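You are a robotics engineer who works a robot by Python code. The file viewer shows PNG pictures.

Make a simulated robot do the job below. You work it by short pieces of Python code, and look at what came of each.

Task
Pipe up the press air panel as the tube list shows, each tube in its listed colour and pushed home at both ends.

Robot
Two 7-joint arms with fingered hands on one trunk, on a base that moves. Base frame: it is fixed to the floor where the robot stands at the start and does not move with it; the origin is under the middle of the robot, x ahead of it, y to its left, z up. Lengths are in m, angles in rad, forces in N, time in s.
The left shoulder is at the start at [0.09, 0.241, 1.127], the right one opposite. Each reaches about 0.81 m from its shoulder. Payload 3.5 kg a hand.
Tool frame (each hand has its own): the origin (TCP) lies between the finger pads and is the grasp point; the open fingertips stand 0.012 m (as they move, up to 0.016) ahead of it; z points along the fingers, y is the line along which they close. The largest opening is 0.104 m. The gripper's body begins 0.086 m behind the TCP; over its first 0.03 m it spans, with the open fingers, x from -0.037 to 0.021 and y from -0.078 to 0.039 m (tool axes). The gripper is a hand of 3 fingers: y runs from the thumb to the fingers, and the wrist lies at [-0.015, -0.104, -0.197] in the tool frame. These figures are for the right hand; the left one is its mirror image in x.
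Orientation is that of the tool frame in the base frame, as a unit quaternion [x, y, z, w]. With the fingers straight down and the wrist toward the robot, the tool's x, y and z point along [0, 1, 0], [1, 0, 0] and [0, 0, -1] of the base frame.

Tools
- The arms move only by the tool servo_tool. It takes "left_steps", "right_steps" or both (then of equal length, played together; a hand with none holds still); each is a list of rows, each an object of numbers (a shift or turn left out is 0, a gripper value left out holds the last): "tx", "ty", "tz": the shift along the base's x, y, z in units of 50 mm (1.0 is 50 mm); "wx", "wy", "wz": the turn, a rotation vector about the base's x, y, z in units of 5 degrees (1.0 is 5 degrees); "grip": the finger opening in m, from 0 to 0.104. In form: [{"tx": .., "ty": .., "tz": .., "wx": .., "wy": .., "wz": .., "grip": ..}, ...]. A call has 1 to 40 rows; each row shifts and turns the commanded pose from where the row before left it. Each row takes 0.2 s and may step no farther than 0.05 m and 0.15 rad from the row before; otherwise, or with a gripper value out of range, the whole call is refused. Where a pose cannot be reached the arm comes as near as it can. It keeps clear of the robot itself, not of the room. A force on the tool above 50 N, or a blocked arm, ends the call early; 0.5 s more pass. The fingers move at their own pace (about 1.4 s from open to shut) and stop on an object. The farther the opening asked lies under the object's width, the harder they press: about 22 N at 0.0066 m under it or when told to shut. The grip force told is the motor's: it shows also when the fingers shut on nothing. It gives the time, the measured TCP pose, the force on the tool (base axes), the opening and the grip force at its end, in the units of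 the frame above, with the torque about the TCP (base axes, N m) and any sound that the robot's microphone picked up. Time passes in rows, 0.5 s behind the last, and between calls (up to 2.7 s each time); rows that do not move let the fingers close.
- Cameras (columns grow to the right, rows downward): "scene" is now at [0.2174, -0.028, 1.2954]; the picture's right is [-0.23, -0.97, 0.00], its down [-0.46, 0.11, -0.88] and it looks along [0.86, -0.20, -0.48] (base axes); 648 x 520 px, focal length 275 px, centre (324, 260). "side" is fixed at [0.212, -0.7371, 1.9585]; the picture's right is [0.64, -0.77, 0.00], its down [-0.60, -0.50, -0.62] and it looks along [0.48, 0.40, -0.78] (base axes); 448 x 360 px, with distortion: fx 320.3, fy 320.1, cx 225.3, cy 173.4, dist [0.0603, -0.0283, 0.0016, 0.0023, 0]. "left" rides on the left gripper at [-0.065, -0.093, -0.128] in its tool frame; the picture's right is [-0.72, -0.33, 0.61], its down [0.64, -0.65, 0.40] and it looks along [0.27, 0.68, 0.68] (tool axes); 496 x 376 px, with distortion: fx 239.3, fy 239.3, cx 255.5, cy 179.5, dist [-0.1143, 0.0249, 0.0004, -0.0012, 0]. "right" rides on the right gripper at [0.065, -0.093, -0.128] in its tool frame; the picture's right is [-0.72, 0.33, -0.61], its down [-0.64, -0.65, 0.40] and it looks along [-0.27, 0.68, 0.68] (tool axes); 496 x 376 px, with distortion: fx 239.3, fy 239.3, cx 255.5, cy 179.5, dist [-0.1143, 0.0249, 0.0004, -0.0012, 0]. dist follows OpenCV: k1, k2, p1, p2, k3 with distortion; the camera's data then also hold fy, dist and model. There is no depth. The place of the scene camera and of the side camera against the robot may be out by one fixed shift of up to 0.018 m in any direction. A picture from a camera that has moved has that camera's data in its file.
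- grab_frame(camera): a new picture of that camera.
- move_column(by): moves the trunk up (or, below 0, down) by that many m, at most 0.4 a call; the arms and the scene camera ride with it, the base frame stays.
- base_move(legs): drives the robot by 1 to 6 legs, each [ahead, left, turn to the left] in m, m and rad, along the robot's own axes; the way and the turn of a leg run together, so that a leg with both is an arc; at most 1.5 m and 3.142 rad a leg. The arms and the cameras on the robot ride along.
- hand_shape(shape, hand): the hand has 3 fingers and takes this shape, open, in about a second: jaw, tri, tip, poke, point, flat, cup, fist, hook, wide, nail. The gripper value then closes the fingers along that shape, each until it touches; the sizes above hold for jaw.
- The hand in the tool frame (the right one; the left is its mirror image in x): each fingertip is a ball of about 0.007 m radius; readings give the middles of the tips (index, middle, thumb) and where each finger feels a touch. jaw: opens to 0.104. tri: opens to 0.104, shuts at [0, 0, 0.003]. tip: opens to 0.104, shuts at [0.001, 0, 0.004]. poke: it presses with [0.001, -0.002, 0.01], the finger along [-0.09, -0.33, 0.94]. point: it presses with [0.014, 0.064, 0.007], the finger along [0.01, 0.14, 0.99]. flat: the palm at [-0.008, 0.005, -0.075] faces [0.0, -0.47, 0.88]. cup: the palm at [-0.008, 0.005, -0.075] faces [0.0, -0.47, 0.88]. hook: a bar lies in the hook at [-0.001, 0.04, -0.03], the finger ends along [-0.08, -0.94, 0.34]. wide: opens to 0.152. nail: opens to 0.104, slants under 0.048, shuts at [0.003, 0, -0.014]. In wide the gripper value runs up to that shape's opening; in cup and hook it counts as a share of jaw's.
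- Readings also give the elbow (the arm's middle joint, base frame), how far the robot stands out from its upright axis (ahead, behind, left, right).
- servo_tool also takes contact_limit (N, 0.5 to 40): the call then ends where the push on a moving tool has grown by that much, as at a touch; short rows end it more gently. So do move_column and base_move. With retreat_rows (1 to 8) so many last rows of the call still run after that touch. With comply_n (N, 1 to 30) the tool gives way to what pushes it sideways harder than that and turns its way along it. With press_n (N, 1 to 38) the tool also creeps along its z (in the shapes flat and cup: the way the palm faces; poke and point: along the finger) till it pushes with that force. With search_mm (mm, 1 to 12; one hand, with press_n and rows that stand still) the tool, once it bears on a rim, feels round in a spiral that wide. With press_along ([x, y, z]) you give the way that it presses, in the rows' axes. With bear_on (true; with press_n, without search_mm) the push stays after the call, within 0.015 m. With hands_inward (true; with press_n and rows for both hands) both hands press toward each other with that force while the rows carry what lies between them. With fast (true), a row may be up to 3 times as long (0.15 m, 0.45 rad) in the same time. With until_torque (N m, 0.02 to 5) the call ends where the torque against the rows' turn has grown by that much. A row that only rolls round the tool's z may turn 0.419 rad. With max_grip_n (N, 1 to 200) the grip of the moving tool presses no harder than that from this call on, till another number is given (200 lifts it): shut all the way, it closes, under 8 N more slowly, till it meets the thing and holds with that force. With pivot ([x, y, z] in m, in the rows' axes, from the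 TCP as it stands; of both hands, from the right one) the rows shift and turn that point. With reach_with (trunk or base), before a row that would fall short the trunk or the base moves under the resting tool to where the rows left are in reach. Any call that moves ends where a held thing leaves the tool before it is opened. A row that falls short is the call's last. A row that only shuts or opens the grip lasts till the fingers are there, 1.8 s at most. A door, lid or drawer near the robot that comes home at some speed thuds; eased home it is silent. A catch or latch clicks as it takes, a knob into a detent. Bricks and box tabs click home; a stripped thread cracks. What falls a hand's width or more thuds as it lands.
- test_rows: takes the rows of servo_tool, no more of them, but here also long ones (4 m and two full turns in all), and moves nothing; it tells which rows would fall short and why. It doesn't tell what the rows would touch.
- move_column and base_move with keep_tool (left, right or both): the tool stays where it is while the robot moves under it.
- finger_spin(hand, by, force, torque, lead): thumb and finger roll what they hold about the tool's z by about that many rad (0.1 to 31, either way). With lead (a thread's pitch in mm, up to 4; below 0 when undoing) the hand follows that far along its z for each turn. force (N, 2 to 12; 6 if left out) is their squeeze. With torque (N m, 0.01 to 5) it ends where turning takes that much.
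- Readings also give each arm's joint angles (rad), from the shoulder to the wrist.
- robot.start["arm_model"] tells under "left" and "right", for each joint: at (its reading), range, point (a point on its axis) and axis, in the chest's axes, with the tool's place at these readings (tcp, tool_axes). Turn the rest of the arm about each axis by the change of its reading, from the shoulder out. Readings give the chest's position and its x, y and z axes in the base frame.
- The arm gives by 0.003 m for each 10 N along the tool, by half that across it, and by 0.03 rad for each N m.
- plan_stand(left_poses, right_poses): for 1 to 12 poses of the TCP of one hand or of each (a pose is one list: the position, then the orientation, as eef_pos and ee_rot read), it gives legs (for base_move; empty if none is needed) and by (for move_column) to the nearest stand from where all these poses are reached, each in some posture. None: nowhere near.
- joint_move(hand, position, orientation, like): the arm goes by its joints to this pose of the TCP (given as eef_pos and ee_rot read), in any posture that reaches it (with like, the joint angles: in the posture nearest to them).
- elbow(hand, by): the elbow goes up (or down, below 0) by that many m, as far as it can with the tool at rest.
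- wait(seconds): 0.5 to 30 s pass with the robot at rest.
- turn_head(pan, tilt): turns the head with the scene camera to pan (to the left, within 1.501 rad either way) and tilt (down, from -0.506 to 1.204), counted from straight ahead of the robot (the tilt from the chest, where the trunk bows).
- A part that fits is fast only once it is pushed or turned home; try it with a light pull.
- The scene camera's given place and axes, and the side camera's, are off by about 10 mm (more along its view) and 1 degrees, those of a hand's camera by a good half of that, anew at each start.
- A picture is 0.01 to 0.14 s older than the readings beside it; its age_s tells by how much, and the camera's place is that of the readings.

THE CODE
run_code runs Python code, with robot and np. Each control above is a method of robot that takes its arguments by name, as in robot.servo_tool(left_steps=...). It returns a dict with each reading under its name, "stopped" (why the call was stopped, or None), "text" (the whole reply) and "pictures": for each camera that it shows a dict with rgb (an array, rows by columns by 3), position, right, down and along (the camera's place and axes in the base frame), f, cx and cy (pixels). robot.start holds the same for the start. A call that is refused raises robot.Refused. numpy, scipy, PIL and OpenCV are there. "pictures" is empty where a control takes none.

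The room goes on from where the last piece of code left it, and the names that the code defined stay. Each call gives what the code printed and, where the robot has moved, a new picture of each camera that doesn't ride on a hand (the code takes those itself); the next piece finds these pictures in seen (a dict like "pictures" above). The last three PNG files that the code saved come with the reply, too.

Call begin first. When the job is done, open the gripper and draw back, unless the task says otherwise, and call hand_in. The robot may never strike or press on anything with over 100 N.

Request:
begin()

```text
The code runs in /workdir/runs/start0.
time: 0.0
left_eef_pos: [0.5332, 0.0278, 1.3024]
left_ee_rot: [0.707, 0.707, -0.001, 0.0]
left_ft_force: [-0.9, 0.4, 0.1]
left_moment: [0.02, -0.02, -0.02]
left_gripper_width: 0.1035
left_grip_force: 0.1
left_shape: jaw
left_fingertips: [[-0.0057, 0.0585, 0.0027], [0.0114, 0.0591, 0.004], [0.0005, -0.0593, 0.0014]]
left_joint angles: [2.314, -0.007, -0.942, 0.963, 1.094, -2.011, 0.831]
left_elbow: [0.34, 0.2148, 1.2978]
right_eef_pos: [0.39, -0.2638, 1.3101]
right_ee_rot: [0.707, 0.707, 0.0, 0.0]
right_ft_force: [-0.8, -0.7, -0.3]
right_moment: [0.01, -0.01, 0.02]
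right_gripper_width: 0.1035
right_grip_force: 0.1
right_shape: jaw
right_fingertips: [[0.006, 0.0582, 0.0035], [-0.0108, 0.0592, 0.0033], [0.0001, -0.0594, 0.0015]]
right_joint angles: [2.665, 0.876, -1.297, 1.688, 1.806, -2.011, 0.888]
right_elbow: [0.2178, -0.4533, 1.2991]
trunk travel left (down, up): [-0.225, 0.529]
robot x, y, heading: [-0.0009, -0.0024, 0.001]
stands out: [0.609, 0.24, 0.305, 0.526]
chest position: [0.0701, -0.0001, 1.1307]
chest axes: [[0.9807, 0.0, -0.1953], [0.0, 1.0, 0.0], [0.1953, 0.0, 0.9807]]
head pan, tilt: [-0.236, 0.496]
at 0 s; pictures: scene, side
```

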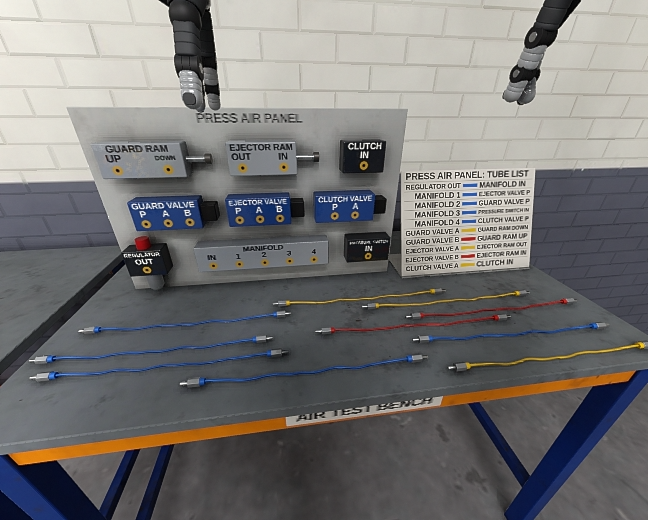

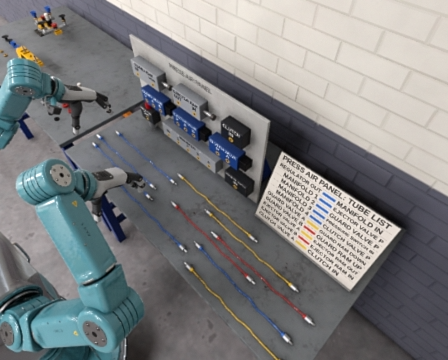

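```python
import cv2, time
from PIL import Image
print(robot.start.keys())
print({k:(v if k not in('pictures',) else None) for k,v in robot.start.items() if k!='text'})
for n,p in robot.start['pictures'].items():
    print(n,{k:v for k,v in p.items() if k!='rgb'})
def save(img,name,scale=1,box=None):
    if box is not None:
        x0,y0,x1,y1=box; img=img[y0:y1,x0:x1]
    img=cv2.resize(img,None,fx=scale,fy=scale,interpolation=cv2.INTER_CUBIC)
    Image.fromarray(img).save(name)
s=robot.start['pictures']['scene']['rgb']
save(s,'a.png',6,(390,160,550,285))
save(s,'b.png',4,(60,95,420,300))
save(s,'c.png',2,(0,260,648,440))
```

```text
dict_keys(['stopped', 'text', 'time', 'left_eef_pos', 'left_ee_rot', 'left_ft_force', 'left_moment', 'left_gripper_width', 'left_grip_force', 'left_shape', 'left_fingertips', 'left_joint angles', 'left_elbow', 'right_eef_pos', 'right_ee_rot', 'right_ft_force', 'right_moment', 'right_gripper_width', 'right_grip_force', 'right_shape', 'right_fingertips', 'right_joint angles', 'right_elbow', 'trunk travel left (down, up)', 'robot x, y, heading', 'stands out', 'chest position', 'chest axes', 'head pan, tilt', 'pictures', 'arm_model'])
{'stopped': None, 'time': 0.0, 'left_eef_pos': [0.5332, 0.0278, 1.3024], 'left_ee_rot': [0.707, 0.707, -0.001, 0.0], 'left_ft_force': [-0.9, 0.4, 0.1], 'left_moment': [0.02, -0.02, -0.02], 'left_gripper_width': 0.1035, 'left_grip_force': 0.1, 'left_shape': 'jaw', 'left_fingertips': [[-0.0057, 0.0585, 0.0027], [0.0114, 0.0591, 0.004], [0.0005, -0.0593, 0.0014]], 'left_joint angles': [2.314, -0.007, -0.942, 0.963, 1.094, -2.011, 0.831], 'left_elbow': [0.34, 0.2148, 1.2978], 'right_eef_pos': [0.39, -0.2638, 1.3101], 'right_ee_rot': [0.707, 0.707, 0.0, 0.0], 'right_ft_force': [-0.8, -0.7, -0.3], 'right_moment': [0.01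, -0.01, 0.02], 'right_gripper_width': 0.1035, 'right_grip_force': 0.1, 'right_shape': 'jaw', 'right_fingertips': [[0.006, 0.0582, 0.0035], [-0.0108, 0.0592, 0.0033], [0.0001, -0.0594, 0.0015]], 'right_joint angles': [2.665, 0.876, -1.297, 1.688, 1.806, -2.011, 0.888], 'right_elbow': [0.2178, -0.4533, 1.2991], 'trunk travel left (down, up)': [-0.225, 0.529], 'robot x, y, heading': [-0.0009, -0.0024, 0.001], 'stands out': [0.609, 0.24, 0.305, 0.526], 'chest position': [0.0701, -0.0001, 1.1307], 'chest axes': [[0.9807, 0.0, -0.1953], [0.0, 1.0, 0.0], [0.1953, 0.0, 0.9807]], 'head pan, tilt': [-0.236, 0.496], 'pictures': None, 'arm_model': {'left': {'at': [2.315, -0.00698, -0.9423, 0.9636, 1.09415, -2.0101, 0.83025], 'range': [[-1.15192, 2.96706], [-0.40143, 2.56563], [-2.56563, 2.56563], [0.03491, 2.51327], [-2.86234, 2.86234], [-2.00713, 2.00713], [-3.00197, 3.00197]], 'point': [[0.02, 0.1735, 0.0], [0.02, 0.2405, 0.0], [0.0866, 0.2399, 0.0613], [0.2303, 0.2152, 0.2166], [0.2622, 0.1687, 0.2914], [0.2791, 0.0422, 0.4312], [0.3202, 0.0423, 0.3946]], 'axis': [[0.0, -1.0, 0.0], [-0.6773, 0.0, 0.7357], [-0.7356, 0.007, -0.6773], [0.5449, -0.588, -0.5979], [-0.0893, 0.6683, -0.7386], [-0.4908, -0.6748, -0.5512], [-0.7465, -0.0007, 0.6654]], 'slides': [False, False, False, False, False, False, False], 'tcp': [0.4201, 0.0273, 0.2582], 'tool_axes': [[-0.0006, 1.0, 0.0003], [0.9807, 0.0006, 0.1957], [0.1957, 0.0004, -0.9807]]}, 'right': {'at': [2.66494, 0.87528, -1.29608, 1.68773, 1.80572, -2.0101, 0.88767], 'range': [[-1.15192, 2.96706], [-0.40143, 2.56563], [-2.56563, 2.56563], [0.03491, 2.51327], [-2.86234, 2.86234], [-2.00713, 2.00713], [-3.00197, 3.00197]], 'point': [[0.02, -0.1735, 0.0], [0.02, -0.2405, 0.0], [0.0466, -0.31, 0.0515], [0.1115, -0.4544, 0.1941], [0.1258, -0.4117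, 0.2762], [0.1378, -0.2788, 0.4105], [0.1788, -0.2788, 0.3739]], 'axis': [[0.0, -1.0, 0.0], [0.8885, 0.0, -0.4589], [0.294, -0.7678, 0.5693], [-0.9508, -0.1738, 0.2566], [0.0631, 0.702, 0.7094], [0.5164, -0.6312, 0.5787], [0.7461, 0.0, -0.6658]], 'slides': [False, False, False, False, False, False, False], 'tcp': [0.2787, -0.2637, 0.2374], 'tool_axes': [[0.0, 1.0, 0.0], [0.9808, 0.0, 0.1952], [0.1952, 0.0, -0.9808]]}}}
scene {'position': array([ 0.2174, -0.028 ,  1.2954]), 'right': array([-0.2331, -0.9724,  0.    ]), 'down': array([-0.463 ,  0.111 , -0.8794]), 'along': array([ 0.8551, -0.205 , -0.4761]), 'f': 274.9, 'cx': 324.0, 'cy': 260.0, 'age_s': 0.021}
right {'position': array([ 0.2978, -0.1977,  1.4391]), 'right': array([ 0.3263, -0.7179,  0.615 ]), 'down': array([-0.6531, -0.6416, -0.4023]), 'along': array([ 0.6834, -0.2704, -0.6781]), 'f': 239.3, 'cx': 255.5, 'cy': 179.5, 'fy': 239.3, 'dist': array([-0.1143,  0.0249,  0.0004, -0.0012,  0.    ]), 'model': 'radial', 'age_s': 0.03}
left {'position': array([ 0.441 , -0.0378,  1.4308]), 'right': array([-0.3259, -0.7194, -0.6135]), 'down': array([-0.6534,  0.6404, -0.4037]), 'along': array([ 0.6832,  0.2693, -0.6788]), 'f': 239.3, 'cx': 255.5, 'cy': 179.5, 'fy': 239.3, 'dist': array([-0.1143,  0.0249,  0.0004, -0.0012,  0.    ]), 'model': 'radial', 'age_s': 0.046}
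side {'position': array([ 0.212 , -0.7371,  1.9585]), 'right': array([ 0.6358, -0.7718,  0.    ]), 'down': array([-0.6037, -0.4973, -0.6231]), 'along': array([ 0.4809,  0.3962, -0.7822]), 'f': 320.3, 'cx': 225.3, 'cy': 173.4, 'fy': 320.1, 'dist': array([ 0.0603, -0.0283,  0.0016,  0.0023,  0.    ]), 'model': 'radial', 'age_s': 0.082}
at 0 s; pictures: a.png, b.png, c.png
```

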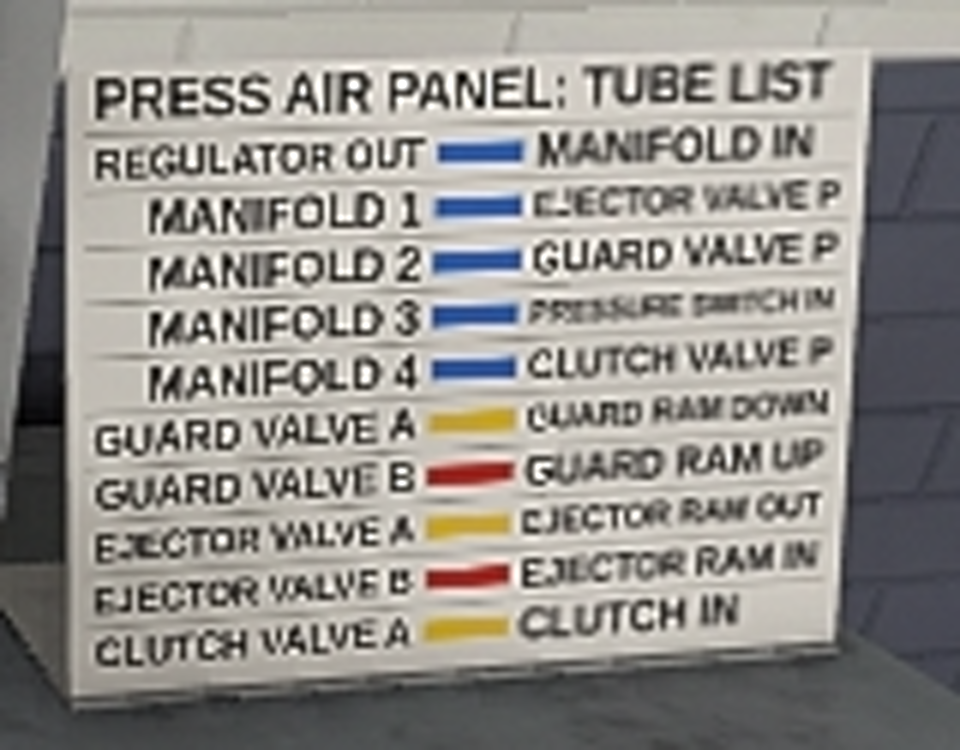

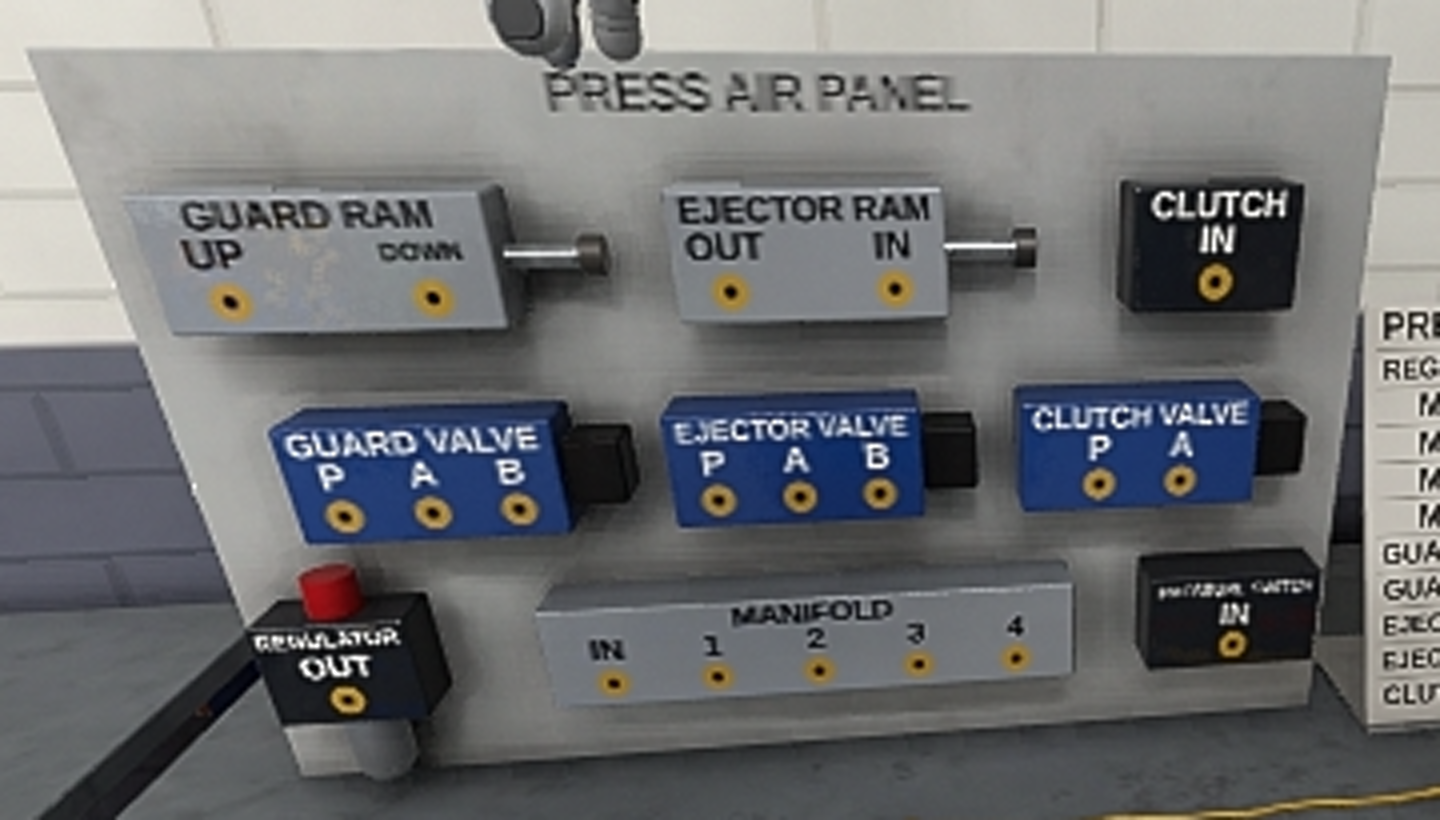

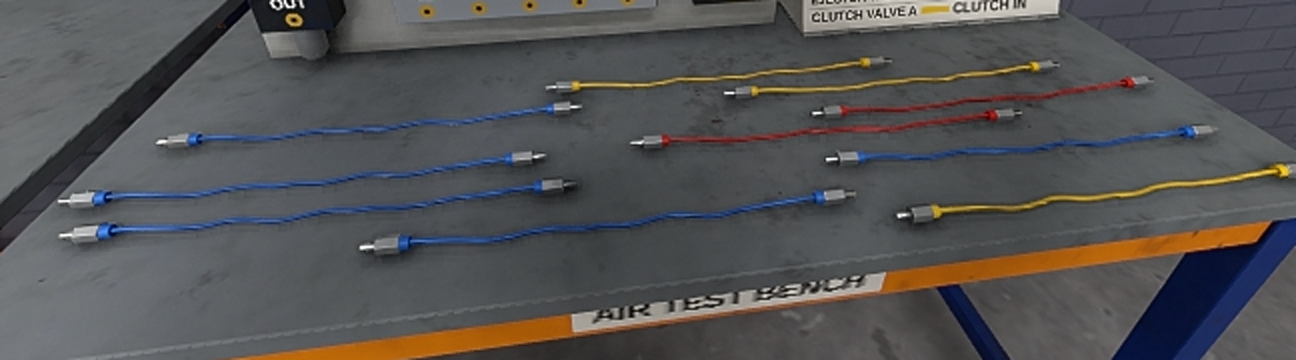

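```python
from scipy.spatial.transform import Rotation as Rot
np.set_printoptions(precision=4,suppress=True,linewidth=160)
def Kd(p):
    K=np.array([[p['f'],0,p['cx']],[0,p.get('fy',p['f']),p['cy']],[0,0,1.]])
    d=np.array(p.get('dist',np.zeros(5)),float)
    return K,d
def Rc(p): return np.array([p['right'],p['down'],p['along']]).T
def ray(p,uv):
    K,d=Kd(p)
    n=cv2.undistortPointsIter(np.array(uv,float).reshape(-1,1,2),K,d,None,None,(cv2.TERM_CRITERIA_COUNT|cv2.TERM_CRITERIA_EPS,50,1e-9)).reshape(2)
    v=Rc(p)@np.array([n[0],n[1],1]); return np.array(p['position']),v/np.linalg.norm(v)
def proj(p,X):
    K,d=Kd(p); X=np.array(X,float).reshape(-1,3)
    c=(X-p['position'])@Rc(p)
    uv,_=cv2.projectPoints(c,np.zeros(3),np.zeros(3),K,d); return uv.reshape(-1,2).squeeze()
def tri(obs):
    A=np.zeros((3,3));b=np.zeros(3);rs=[]
    for p,uv in obs:
        o,v=ray(p,uv);M=np.eye(3)-np.outer(v,v);A+=M;b+=M@o;rs.append((M,o))
    X=np.linalg.solve(A,b);return X,[round(float(np.linalg.norm(M@(X-o))),4) for M,o in rs]
def onz(p,uv,z):
    o,v=ray(p,uv);return o+v*(z-o[2])/v[2]
P0=robot.start['pictures']
save(P0['left']['rgb'],'a.png',2);save(P0['right']['rgb'],'b.png',2);save(P0['side']['rgb'],'c.png',3)
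```

```text
at 0 s; pictures: a.png, b.png, c.png
```

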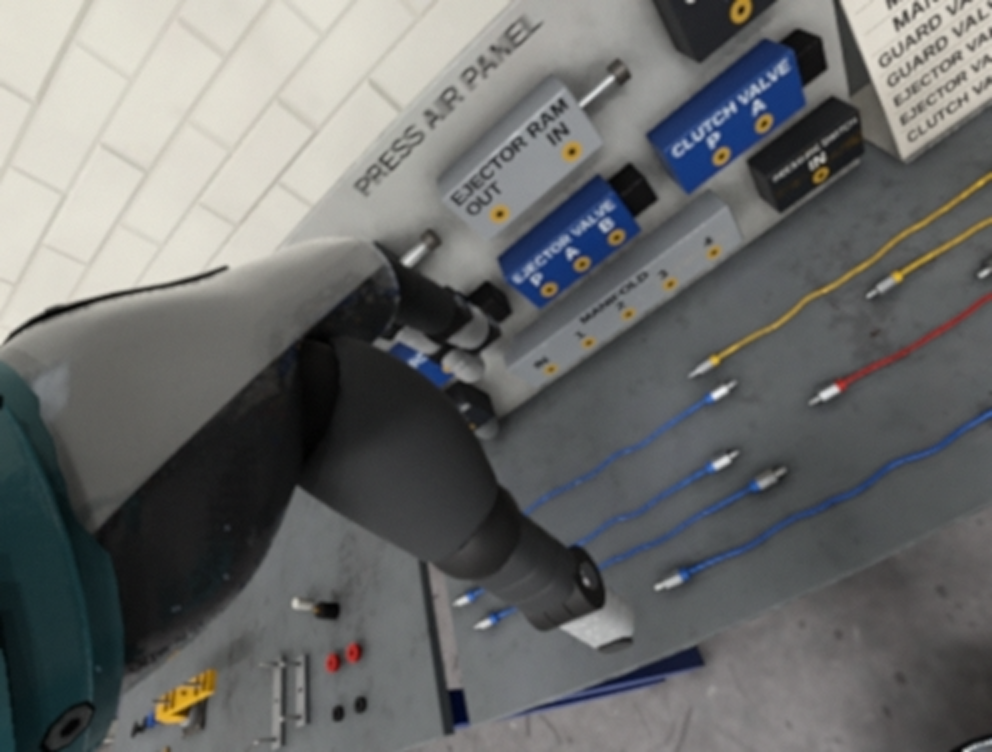

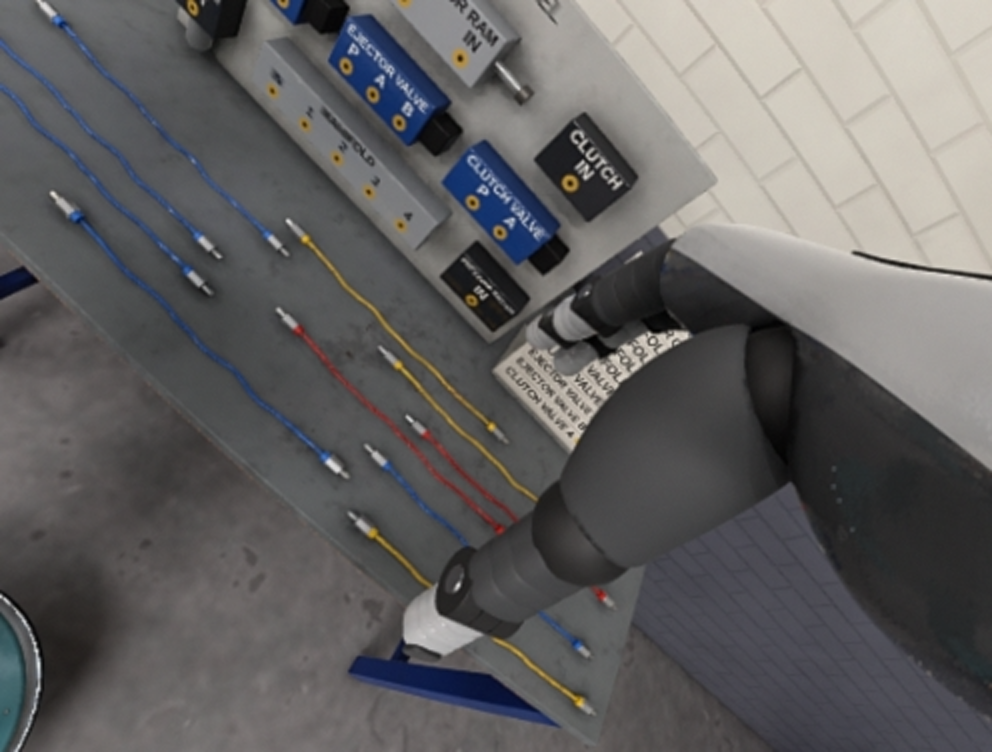

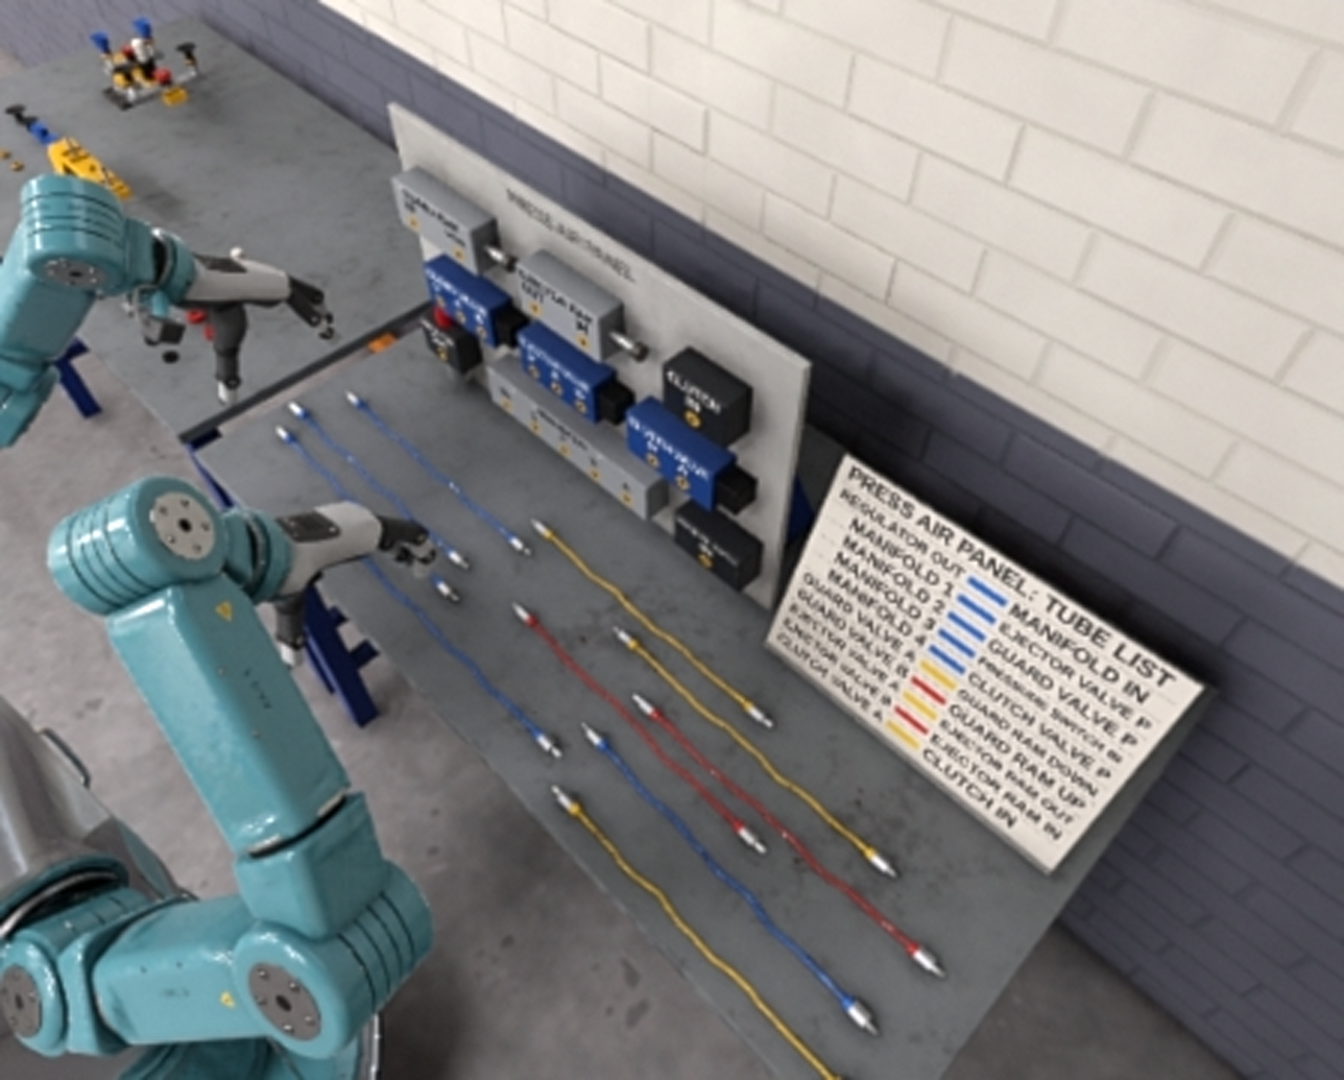

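```python
S=P0['scene'];L=P0['left'];Rr=P0['right'];D=P0['side']
def sb(x,y): return (60+(x+.5)/4-.5,95+(y+.5)/4-.5)
def h2(x,y): return ((x+.5)/2-.5,(y+.5)/2-.5)
def h3(x,y): return ((x+.5)/3-.5,(y+.5)/3-.5)
sp={'GUP':(231,301),'GDN':(433,298),'EOUT':(731,291),'EIN':(895,288),'CIN':(1215,282),
'GP':(344,516),'GA':(432,513),'GB':(519,509),'EP':(718,500),'EA':(800,497),'EB':(880,493),'CP':(1099,484),'CA':(1180,480),
'REG':(347,699),'MIN':(613,683),'M1':(718,676),'M2':(819,670),'M3':(919,664),'M4':(1016,657),'PS':(1233,644)}
lp={'EOUT':(499,213),'EIN':(571,151),'CIN':(741,9),'EP':(549,289),'EA':(582,264),'EB':(617,237),'CP':(721,156),'CA':(764,123),'MIN':(551,369),'M1':(589,342),'M2':(628,314),'M3':(670,284),'M4':(713,251),'PS':(821,175)}
rp={'EIN':(460,57),'CIN':(570,183),'EP':(346,66),'EA':(373,95),'EB':(399,123),'CP':(472,203),'CA':(500,232),'MIN':(272,90),'M1':(304,124),'M2':(337,158),'M3':(369,191),'M4':(401,224),'PS':(472,300)}
dp={'GUP':(413,221),'GDN':(459,254),'EOUT':(535,310),'EIN':(583,344),'CIN':(692,418),'CP':(654,459),'CA':(683,482),'PS':(706,558),'M4':(626,493),'M3':(594,471),'M2':(564,449),'M1':(534,427),'MIN':(506,406),'REG':(443,352)}
for k in sp:
    o=[(S,sb(*sp[k]))]
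    if k in lp:o.append((L,h2(*lp[k])))
    if k in rp:o.append((Rr,h2(*rp[k])))
    if k in dp:o.append((D,h3(*dp[k])))
    if len(o)>1: print(k,*tri(o))
def sc(x,y): return ((x+.5)/2-.5,260+(y+.5)/2-.5)
print(tri([(S,sc(565,87)),(L,h2(705,367)),(Rr,h2(297,230)),(D,h3(541,529))]))
print(tri([(S,sc(651,142)),(L,h2(827,394)),(Rr,h2(289,321)),(D,h3(522,613))]))
print(tri([(S,sc(388,245)),(L,h2(672,581)),(Rr,h2(65,205))]))
print(tri([(S,sc(834,196)),(Rr,h2(335,466)),(D,h3(549,743))]))
print(tri([(S,sc(920,213)),(Rr,h2(362,524)),(D,h3(565,799))]))
```

```text
GUP [0.8482 0.2371 1.1989] [0.0052, 0.0052]
GDN [0.8413 0.144  1.1962] [0.003, 0.003]
EOUT [ 0.8304 -0.0006  1.1937] [0.0011, 0.0033, 0.0024]
EIN [ 0.8249 -0.0845  1.1949] [0.0025, 0.0024, 0.0094, 0.0067]
CIN [ 0.814  -0.2621  1.1907] [0.0015, 0.0035, 0.0079, 0.0054]
EP [0.8359 0.0235 1.0836] [0.0044, 0.0018, 0.0057]
EA [ 0.8323 -0.0218  1.0822] [0.0039, 0.0026, 0.0054]
EB [ 0.8266 -0.0672  1.0825] [0.0033, 0.0026, 0.0053]
CP [ 0.8195 -0.1981  1.0753] [0.0016, 0.003, 0.0064, 0.007]
CA [ 0.8151 -0.2486  1.0747] [0.0026, 0.0034, 0.0075, 0.0084]
REG [0.8439 0.2426 0.9755] [0.0005, 0.0005]
MIN [0.8334 0.097  0.9754] [0.0028, 0.0041, 0.0084, 0.0097]
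M1 [0.8297 0.0371 0.973 ] [0.0019, 0.0033, 0.0077, 0.0091]
M2 [ 0.8285 -0.0226  0.9687] [0.0009, 0.0032, 0.0073, 0.009]
M3 [ 0.8244 -0.0834  0.9671] [0.0011, 0.0028, 0.0072, 0.0076]
M4 [ 0.8218 -0.1449  0.9656] [0.0009, 0.0022, 0.006, 0.0057]
PS [ 0.8118 -0.2909  0.9579] [0.0042, 0.0042, 0.0062, 0.0084]
(array([ 0.7433, -0.0513,  0.8987]), [0.0027, 0.0045, 0.0086, 0.0124])
(array([ 0.6308, -0.1287,  0.8932]), [0.0054, 0.0053, 0.0058, 0.0134])
(array([0.562 , 0.1166, 0.9065]), [0.0075, 0.0034, 0.0047])
(array([ 0.5231, -0.2829,  0.8856]), [0.0098, 0.0053, 0.0137])
(array([ 0.4855, -0.3472,  0.8865]), [0.0109, 0.005, 0.014])
at 0 s; pictures: none, as the robot has not moved
```

```python
import pickle, json
from scipy.optimize import least_squares
class G: pass
g=G(); g.st=robot.start; g.log=[]
def upd(r):
    if 'left_eef_pos' in r: g.st=r
    return r
def pose(h,r=None):
    r=r or g.st
    return np.array(r[h+'_eef_pos'],float),Rot.from_quat(r[h+'_ee_rot']).as_matrix()
def rv(R): return Rot.from_matrix(R).as_rotvec()
def RV(v): return Rot.from_rotvec(np.array(v,float)).as_matrix()
def Rz(d): return RV([0,0,np.radians(d)])
def Ry(d): return RV([0,np.radians(d),0])
def Rx(d): return RV([np.radians(d),0,0])
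RD=np.array([[0,1,0],[1,0,0],[0,0,-1.]]).T
def q(R): return Rot.from_matrix(R).as_quat()
def P7(p,R): return [float(x) for x in list(p)+list(q(R))]
def row(dp=(0,0,0),w=(0,0,0),grip=None):
    d=dict(tx=float(dp[0]/.05),ty=float(dp[1]/.05),tz=float(dp[2]/.05),wx=float(np.degrees(w[0])/5),wy=float(np.degrees(w[1])/5),wz=float(np.degrees(w[2])/5))
    if grip is not None:d['grip']=float(grip)
    return d
def nrows(p0,R0,p1,R1,step=.03,rstep=.12):
    return max(1,int(np.ceil(max(np.linalg.norm(p1-p0)/step,np.linalg.norm(rv(R1@R0.T))/rstep))))
def seg(p0,R0,p1,R1,n,grip=None):
    return [row((p1-p0)/n,rv(R1@R0.T)/n,grip) for _ in range(n)]
def brief(r,hs=('left','right')):
    for h in hs:
        print(h,'p',r[h+'_eef_pos'],'F',r[h+'_ft_force'],'M',r[h+'_moment'],'w',r[h+'_gripper_width'],'gf',r[h+'_grip_force'],'q',r[h+'_joint angles'])
    if r.get('stopped'): print('STOPPED',r['stopped'])
AM=robot.start['arm_model']
def fk(h,qq,chest=None,full=False):
    m=AM[h]; R=np.eye(3); t=np.zeros(3); pts=[];axs=[]
    for i in range(7):
        a=np.array(m['axis'][i]);a=a/np.linalg.norm(a);c=np.array(m['point'][i])
        pts.append(R@c+t);axs.append(R@a)
        Ri=RV(a*(qq[i]-m['at'][i])); t=R@(c-Ri@c)+t; R=R@Ri
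    p=R@np.array(m['tcp'])+t; Rt=R@np.array(m['tool_axes']).T
    if chest is None: chest=(np.array(g.st['chest position']),np.array(g.st['chest axes']).T)
    cp,cR=chest
    if full: return cR@p+cp,cR@Rt,np.array(pts)@cR.T+cp,np.array(axs)@cR.T
    return cR@p+cp,cR@Rt
for h in('left','right'):
    p,R,pts,axs=fk(h,g.st[h+'_joint angles'],full=True);print(p,R,pts,sep='\n')
    print('in tool',(pts-p)@R, axs@R,sep='\n')
def Rins(h,tilt,yaw=0,roll=0):
    # plug points along +x turned by yaw; tool z leans toward plug direction by tilt
    base=Rz(90 if h=='right' else -90)@RD
    return Rz(yaw)@Rx(roll)@Ry(-tilt)@base
print(Rins('right',30),Rins('left',30))
print(robot.plan_stand(left_poses=[P7([.82,.243,.975],Rins('left',30,-4)),P7([.82,.237,1.2],Rins('left',30,-4))],right_poses=[P7([.82,.1,.975],Rins('right',30,-4)),P7([.82,.14,1.2],Rins('right',30,-4))]))
```

```text
[0.5327 0.0274 1.3014]
[[-0.0019  1.     -0.0015]
 [ 1.      0.0019  0.    ]
 [ 0.     -0.0015 -1.    ]]
[[0.0897 0.1734 1.1268]
 [0.0897 0.2404 1.1268]
 [0.167  0.2398 1.1738]
 [0.3384 0.2151 1.2979]
 [0.3844 0.1686 1.365 ]
 [0.4285 0.0422 1.4988]
 [0.4616 0.0423 1.4548]]
in tool
[[ 0.1468 -0.4424  0.1753]
 [ 0.2138 -0.4423  0.1753]
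 [ 0.2131 -0.365   0.1281]
 [ 0.1881 -0.1939  0.0038]
 [ 0.1415 -0.1481 -0.0634]
 [ 0.015  -0.1044 -0.1972]
 [ 0.0151 -0.0713 -0.1533]]
[[-1.     -0.0019 -0.    ]
 [ 0.001  -0.5209 -0.8535]
 [ 0.0086 -0.8535  0.521 ]
 [-0.589   0.4167  0.6924]
 [ 0.6683 -0.2306  0.7072]
 [-0.6741 -0.5899  0.4445]
 [-0.0001 -0.6018 -0.7986]]
[ 0.3897 -0.2642  1.3088]
[[ 0.0013  1.     -0.0015]
 [ 1.     -0.0013 -0.0003]
 [-0.0003 -0.0015 -1.    ]]
[[ 0.0897 -0.1736  1.1268]
 [ 0.0897 -0.2406  1.1268]
 [ 0.1258 -0.3101  1.1721]
 [ 0.2173 -0.4546  1.2992]
 [ 0.2474 -0.412   1.3769]
 [ 0.2856 -0.2791  1.5062]
 [ 0.3186 -0.2792  1.4622]]
in tool
[[ 0.0903 -0.2998  0.1824]
 [ 0.0233 -0.2998  0.1824]
 [-0.0462 -0.2636  0.1371]
 [-0.1907 -0.1722  0.0099]
 [-0.148  -0.1422 -0.0678]
 [-0.0151 -0.1044 -0.1973]
 [-0.0151 -0.0713 -0.1534]]
[[-1.      0.0013  0.0003]
 [ 0.0012  0.7827  0.6223]
 [-0.7679  0.3994 -0.5008]
 [-0.1744 -0.8826 -0.4365]
 [ 0.7019  0.1995 -0.6838]
 [-0.631   0.6196 -0.4669]
 [-0.      0.6018  0.7986]]
[[-0.866  0.     0.5  ]
 [ 0.     1.     0.   ]
 [-0.5    0.    -0.866]] [[ 0.866  0.     0.5  ]
 [ 0.    -1.     0.   ]
 [ 0.5    0.    -0.866]]
{'stopped': None, 'text': 'legs: [[0.3, 0.075, 0.0]]\nby: 0.0', 'legs': [[0.3, 0.075, 0.0]], 'by': 0.0, 'pictures': {}}
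at 0 s; pictures: scene, side
```

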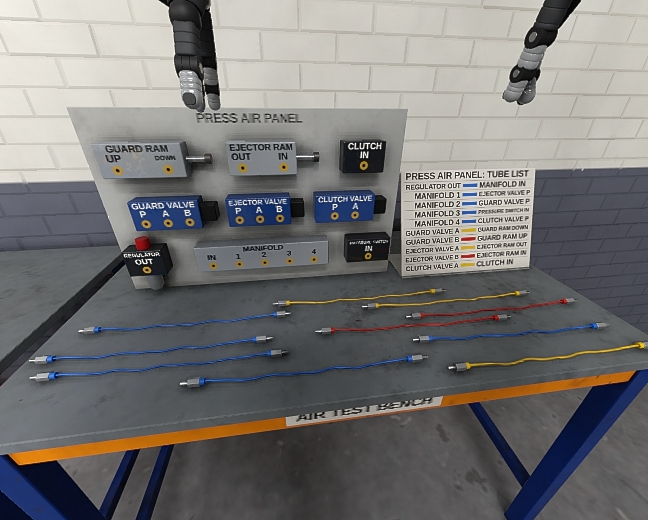

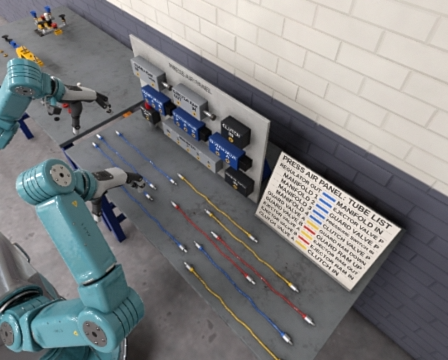

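```python
g.pics=[]
def snap(c,tag=''):
    r=robot.grab_frame(camera=c); p=dict(r['pictures'][c]); p['cam']=c; p['tag']=tag; p['st']={k:v for k,v in g.st.items() if k not in('pictures','text','arm_model')}
    g.pics.append(p); p['i']=len(g.pics)-1; return p
def head(pan,tilt): return upd(robot.turn_head(pan=pan,tilt=tilt))
for c in('scene','left','right','side'): snap(c,'start')
r=head(0,1.2);print(r['text']); p=snap('scene','down');save(p['rgb'],'a.png',1.5)
r=head(-0.7,0.7);p=snap('scene');save(p['rgb'],'b.png',1.5)
r=head(0.4,0.7);p=snap('scene');save(p['rgb'],'c.png',1.5)
r=head(0,0.5);p=snap('scene')
print(robot.grab_frame(camera='left').keys())
```

```text
time: 1.5
left_eef_pos: [0.5332, 0.0278, 1.3024]
left_ee_rot: [0.707, 0.707, -0.001, 0.0]
left_ft_force: [1.9, -0.6, 0.1]
left_moment: [-0.01, -0.01, 0.02]
left_gripper_width: 0.1035
left_grip_force: 0.0
left_shape: jaw
left_fingertips: [[-0.0057, 0.0585, 0.0027], [0.0114, 0.0591, 0.004], [0.0005, -0.0593, 0.0014]]
left_joint angles: [2.314, -0.007, -0.942, 0.963, 1.094, -2.011, 0.831]
left_elbow: [0.34, 0.2148, 1.2978]
right_eef_pos: [0.39, -0.2638, 1.3101]
right_ee_rot: [0.707, 0.707, 0.0, 0.0]
right_ft_force: [-0.4, 0.6, -0.4]
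right_moment: [0.03, 0.01, 0.0]
right_gripper_width: 0.1035
right_grip_force: 0.0
right_shape: jaw
right_fingertips: [[0.006, 0.0582, 0.0035], [-0.0108, 0.0592, 0.0033], [0.0001, -0.0594, 0.0015]]
right_joint angles: [2.665, 0.876, -1.297, 1.688, 1.806, -2.011, 0.888]
right_elbow: [0.2178, -0.4533, 1.2991]
trunk travel left (down, up): [-0.225, 0.529]
robot x, y, heading: [-0.0009, -0.0024, 0.001]
stands out: [0.609, 0.24, 0.305, 0.526]
chest position: [0.0701, -0.0001, 1.1307]
chest axes: [[0.9807, 0.0, -0.1953], [0.0, 1.0, 0.0], [0.1953, 0.0, 0.9807]]
head pan, tilt: [0.0, 1.199]
dict_keys(['stopped', 'text', 'taken', 'pictures'])
at 6 s; pictures: scene, side, a.png, b.png, c.png
```

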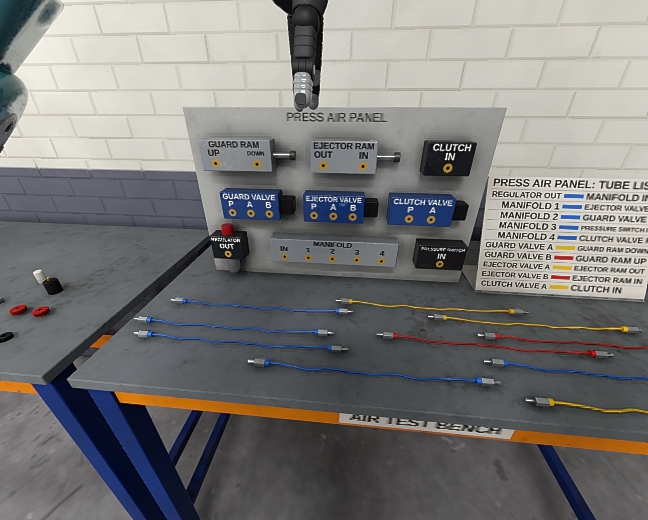

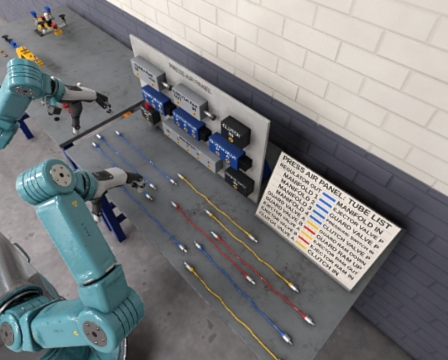

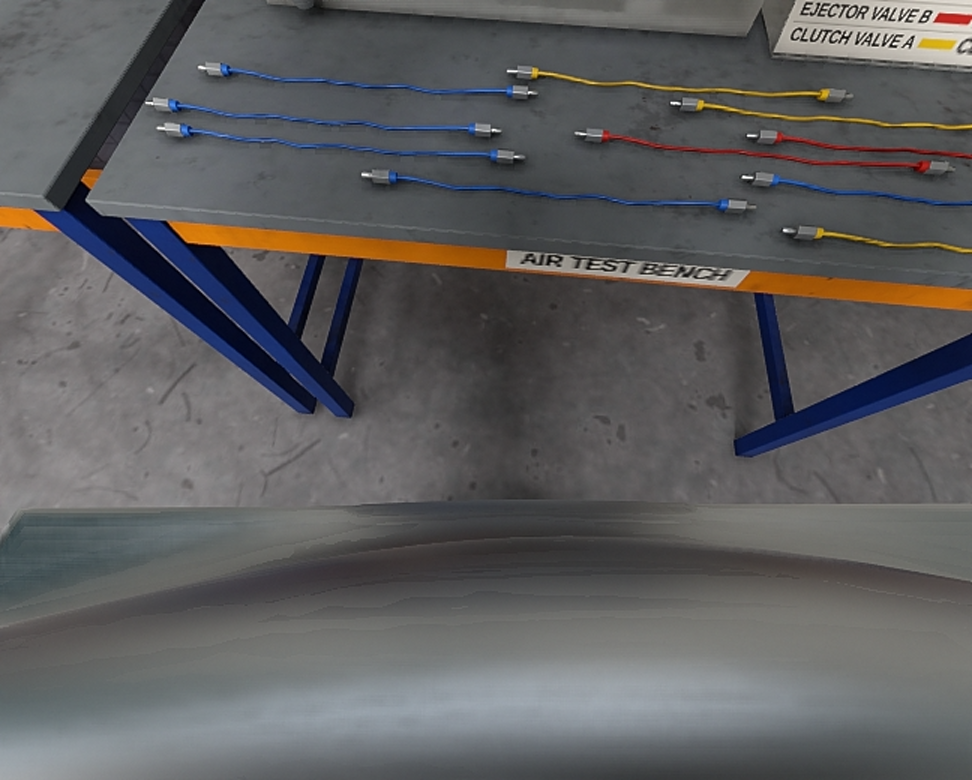

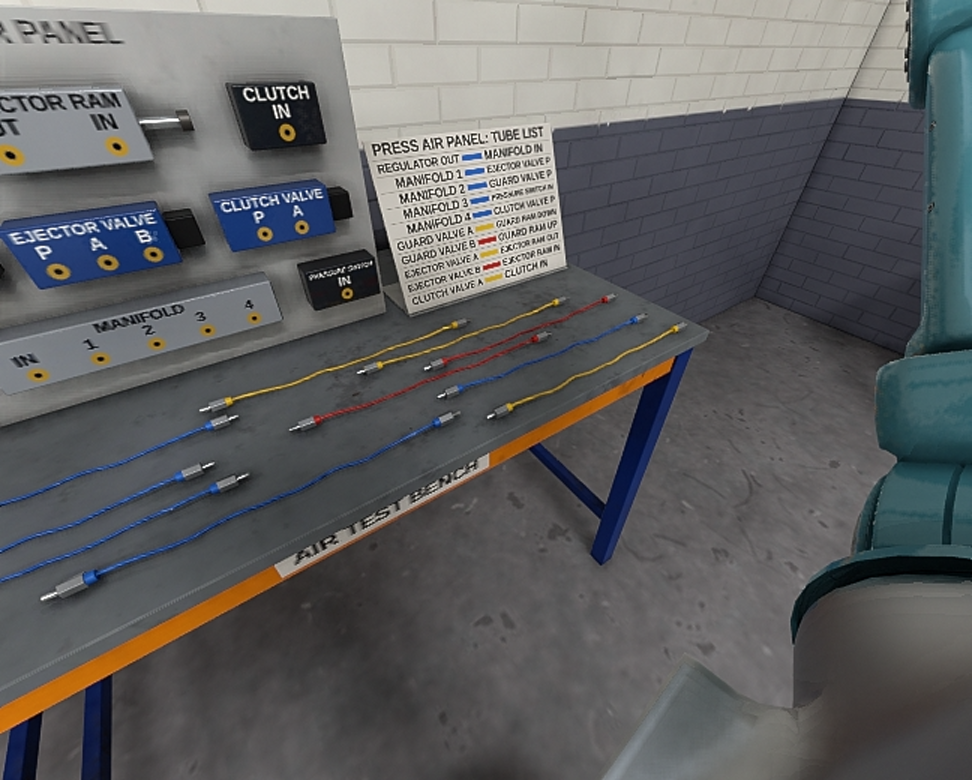

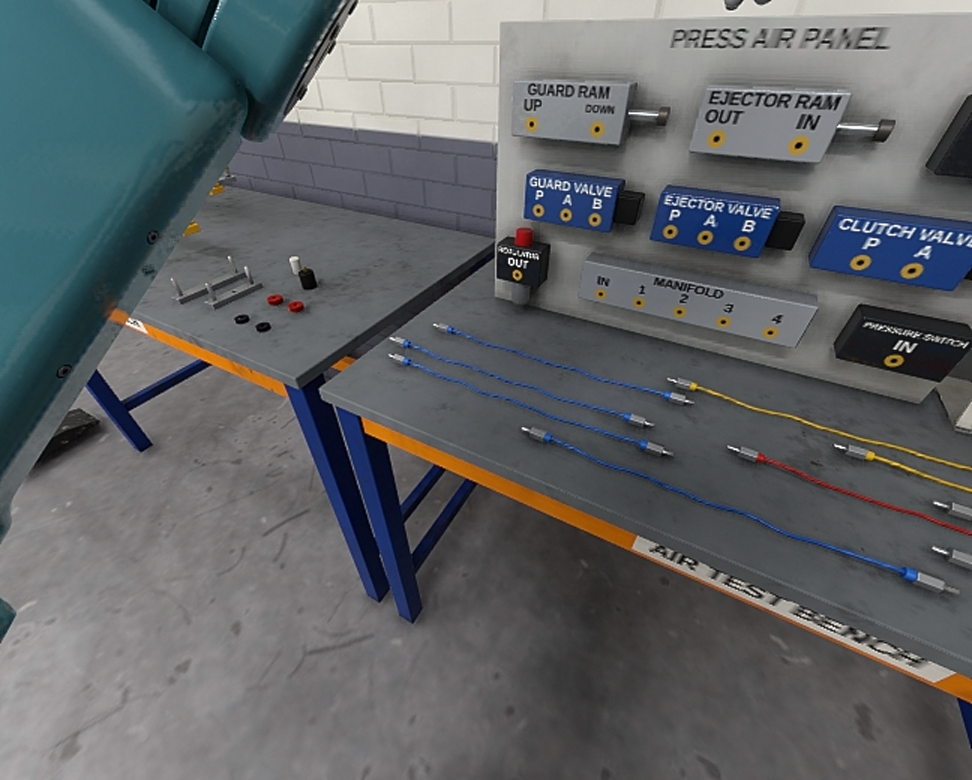

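```python
pd_=g.pics[4]
def s15(x,y): return ((x+.5)/1.5-.5,(y+.5)/1.5-.5)
for a,b in [((212,69),(523,92)),((160,104),(487,130)),((172,130),(507,156)),((378,177),(737,206)),((522,73),(836,95)),((591,135),(938,168))]:
    A=onz(pd_,s15(*a),.893);B=onz(pd_,s15(*b),.893);print(A,B,np.linalg.norm(A-B))
pb=g.pics[5]
for a,b in [((371,369),(560,301)),((436,365),(610,299)),((449,393),(641,317)),((499,412),(681,327))]:
    A=onz(pb,s15(*a),.893);B=onz(pb,s15(*b),.893);print(A,B,np.linalg.norm(A-B))
print('edge',onz(pd_,s15(88,201),.885),onz(pd_,s15(970,285),.885),onz(pb,s15(709,331),.885))
print('legs',onz(pd_,s15(345,415),0),onz(pd_,s15(742,455),0))
print(pd_['position'],g.pics[7]['position'])
def ik(h,p,R,chest=None,q0=None,tries=6,seed=0):
    rng=np.random.default_rng(seed); rg=np.array(AM[h]['range']);mid=rg.mean(1);half=(rg[:,1]-rg[:,0])/2
    def f(x):
        pp,RR=fk(h,x,chest)
        return np.r_[(pp-p)*100,rv(RR@R.T)*20,0.15*((x-mid)/half)**3]
    best=None
    for t in range(tries):
        x0=np.array(q0) if (q0 is not None and t==0) else mid+half*rng.uniform(-.6,.6,7)
        x0=np.clip(x0,rg[:,0]+1e-3,rg[:,1]-1e-3)
        s=least_squares(f,x0,bounds=(rg[:,0],rg[:,1]),max_nfev=60)
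        if best is None or s.cost<best.cost:best=s
    pp,RR,pts,_=fk(h,best.x,chest,True)
    return best.x,np.linalg.norm(pp-p),np.linalg.norm(rv(RR@R.T)),pts[3]
cp0=np.array(g.st['chest position']);cR0=np.array(g.st['chest axes']).T
for bx in(.15,.22,.28):
  for tilt in(25,40):
    for z in(.97,1.08,1.195):
      x,e,er,el=ik('right',np.array([.81,-.1,z]),Rins('right',tilt,-4),(cp0+[bx,0,0],cR0),tries=3)
      print(bx,tilt,z,x.round(2),round(e,4),round(er,3),el)
```

```text
[0.7289 0.3415 0.893 ] [ 0.6858 -0.0448  0.893 ] 0.3887847147266586
[0.6647 0.388  0.893 ] [ 0.6204 -0.0012  0.893 ] 0.39168968458495396
[0.6206 0.3615 0.893 ] [ 0.5791 -0.0235  0.893 ] 0.3871905760888395
[0.5477 0.1174 0.893 ] [ 0.5064 -0.2638  0.893 ] 0.38347707251596136
[ 0.721  -0.0448  0.893 ] [ 0.6801 -0.4216  0.893 ] 0.3790786085784492
[ 0.6121 -0.1202  0.893 ] [ 0.5605 -0.4968  0.893 ] 0.3801036315522136
[ 0.682 -0.26   0.893] [ 0.6434 -0.6428  0.893 ] 0.3847180976678591
[ 0.6266 -0.3416  0.893 ] [ 0.5864 -0.7232  0.893 ] 0.38365993629834994
[ 0.5598 -0.3176  0.893 ] [ 0.5077 -0.7097  0.893 ] 0.39552041877439953
[ 0.4845 -0.3457  0.893 ] [ 0.4426 -0.7334  0.893 ] 0.3899095143662644
edge [0.522  0.4309 0.885 ] [ 0.413  -0.4777  0.885 ] [ 0.4092 -0.7727  0.885 ]
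legs [0.5646 0.4403 0.    ] [ 0.4375 -0.7696  0.    ]
[ 0.1686 -0.      1.2264] [0.2207 0.0002 1.2951]
0.15 25 0.97 [ 1.35  0.33 -0.67  1.3   1.16 -1.39 -1.  ] 0.0 0.0 [ 0.5149 -0.3204  1.0285]
0.15 25 1.08 [ 1.96  0.48 -1.43  1.18 -1.29  1.12  2.2 ] 0.0 0.0 [ 0.5143 -0.3545  1.1856]
0.15 25 1.195 [ 2.08  0.28 -1.14  0.81  1.73 -1.45 -1.02] 0.0 0.0 [ 0.5186 -0.2983  1.2302]
0.15 40 0.97 [ 1.16  0.35 -0.57  1.58  0.94 -1.29 -1.04] 0.0 0.0 [ 0.491  -0.3289  0.9824]
0.15 40 1.08 [ 1.45  0.35 -0.62  1.5   1.08 -1.42 -0.95] 0.0 0.0 [ 0.5215 -0.329   1.059 ]
0.15 40 1.195 [ 1.78  0.3  -0.66  1.24  1.21 -1.51 -0.96] 0.0 0.0 [ 0.5329 -0.312   1.1534]
0.22 25 0.97 [ 1.19  0.41 -0.59  1.7   1.12 -1.5  -0.8 ] 0.0001 0.0 [ 0.5596 -0.3459  0.9917]
0.22 25 1.08 [ 1.56  0.47 -0.75  1.59  1.36 -1.52 -0.69] 0.0 0.0 [ 0.5859 -0.3592  1.0888]
0.22 25 1.195 [ 1.9   0.4  -0.83  1.31  1.53 -1.61 -0.71] 0.0 0.0 [ 0.5908 -0.3384  1.1834]
0.22 40 0.97 [ 1.03  0.42 -0.54  1.92  0.9  -1.4  -0.87] 0.0 0.0 [ 0.534  -0.351   0.9556]
0.22 40 1.08 [ 1.42  0.51 -0.69  1.84  1.14 -1.44 -0.7 ] 0.0 0.0 [ 0.5734 -0.3714  1.0549]
0.22 40 1.195 [ 1.75  0.44 -0.71  1.61  1.3  -1.55 -0.7 ] 0.0 0.0 [ 0.5907 -0.3524  1.1448]
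0.28 25 0.97 [ 1.12  0.51 -0.61  1.98  1.14 -1.52 -0.62] 0.0 0.0 [ 0.5999 -0.3743  0.982 ]
0.28 25 1.08 [ 1.72  0.7  -1.03  1.87  1.55 -1.32 -0.47] 0.0 0.0 [ 0.6175 -0.415   1.1293]
0.28 25 1.195 [ 1.99  0.58 -0.99  1.6   1.7  -1.5  -0.51] 0.0 0.0 [ 0.6261 -0.3847  1.1998]
0.28 40 0.97 [ 1.01  0.58 -0.63  2.17  0.92 -1.38 -0.65] 0.0 0.0 [ 0.5761 -0.3914  0.9642]
0.28 40 1.08 [ 1.43  0.62 -0.73  2.09  1.19 -1.45 -0.51] 0.0 0.0 [ 0.6189 -0.4004  1.0623]
0.28 40 1.195 [ 1.85  0.61 -0.85  1.85  1.45 -1.47 -0.49] 0.0 0.0 [ 0.6271 -0.3949  1.1683]
at 6 s; pictures: none, as the robot has not moved
```

```python
def servo(**k):
    r=robot.servo_tool(**k); upd(r); g.last=r
    return r
def path_rows(h,wps,step=.03,rstep=.12,grip=None):
    p,R=pose(h);rows=[]
    for p1,R1 in wps:
        p1=np.array(p1,float) if p1 is not None else p; R1=R if R1 is None else R1
        rows+=seg(p,R,p1,R1,nrows(p,R,p1,R1,step,rstep),grip);p,R=p1,R1
    return rows
def test(h,wps,**k):
    rows=path_rows(h,wps,**k); r=robot.test_rows(**{h+'_steps':rows}); return r
def go(h,p=None,R=None,step=.03,rstep=.12,grip=None,wps=None,**k):
    rows=path_rows(h,wps or [(p,R)],step,rstep,grip)
    for i in range(0,len(rows),40):
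        r=servo(**{h+'_steps':rows[i:i+40]},**k)
        if r['stopped']: print('STOPPED',r['stopped']);break
    pt=(wps or [(p,R)])[-1]
    pn,Rn=pose(h)
    e=np.linalg.norm(pn-pt[0]) if pt[0] is not None else 0; er=np.linalg.norm(rv(Rn@pt[1].T)) if pt[1] is not None else 0
    if e>.003 or er>.03: print('go: off by',round(e,4),round(er,3))
    return r
r=test('right',[([.45,-.25,1.15],Rins('right',30))]);print({k:v for k,v in r.items() if k!='pictures'})
r=test('left',[([.45,.25,1.15],Rins('left',30))]);print({k:v for k,v in r.items() if k!='pictures'})
```

```text
{'stopped': None, 'text': 'every row is in reach\nright fingertips at the last pose, as now bent (base frame): [[0.446, -0.192, 1.144], [0.462, -0.191, 1.152], [0.451, -0.309, 1.148]]', 'every row is in reach': '', 'right fingertips at the last pose, as now bent (base frame)': [[0.446, -0.192, 1.144], [0.462, -0.191, 1.152], [0.451, -0.309, 1.148]]}
{'stopped': None, 'text': 'every row is in reach\nleft fingertips at the last pose, as now bent (base frame): [[0.446, 0.192, 1.144], [0.462, 0.191, 1.152], [0.451, 0.309, 1.148]]', 'every row is in reach': '', 'left fingertips at the last pose, as now bent (base frame)': [[0.446, 0.192, 1.144], [0.462, 0.191, 1.152], [0.451, 0.309, 1.148]]}
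at 6 s; pictures: scene, side
```

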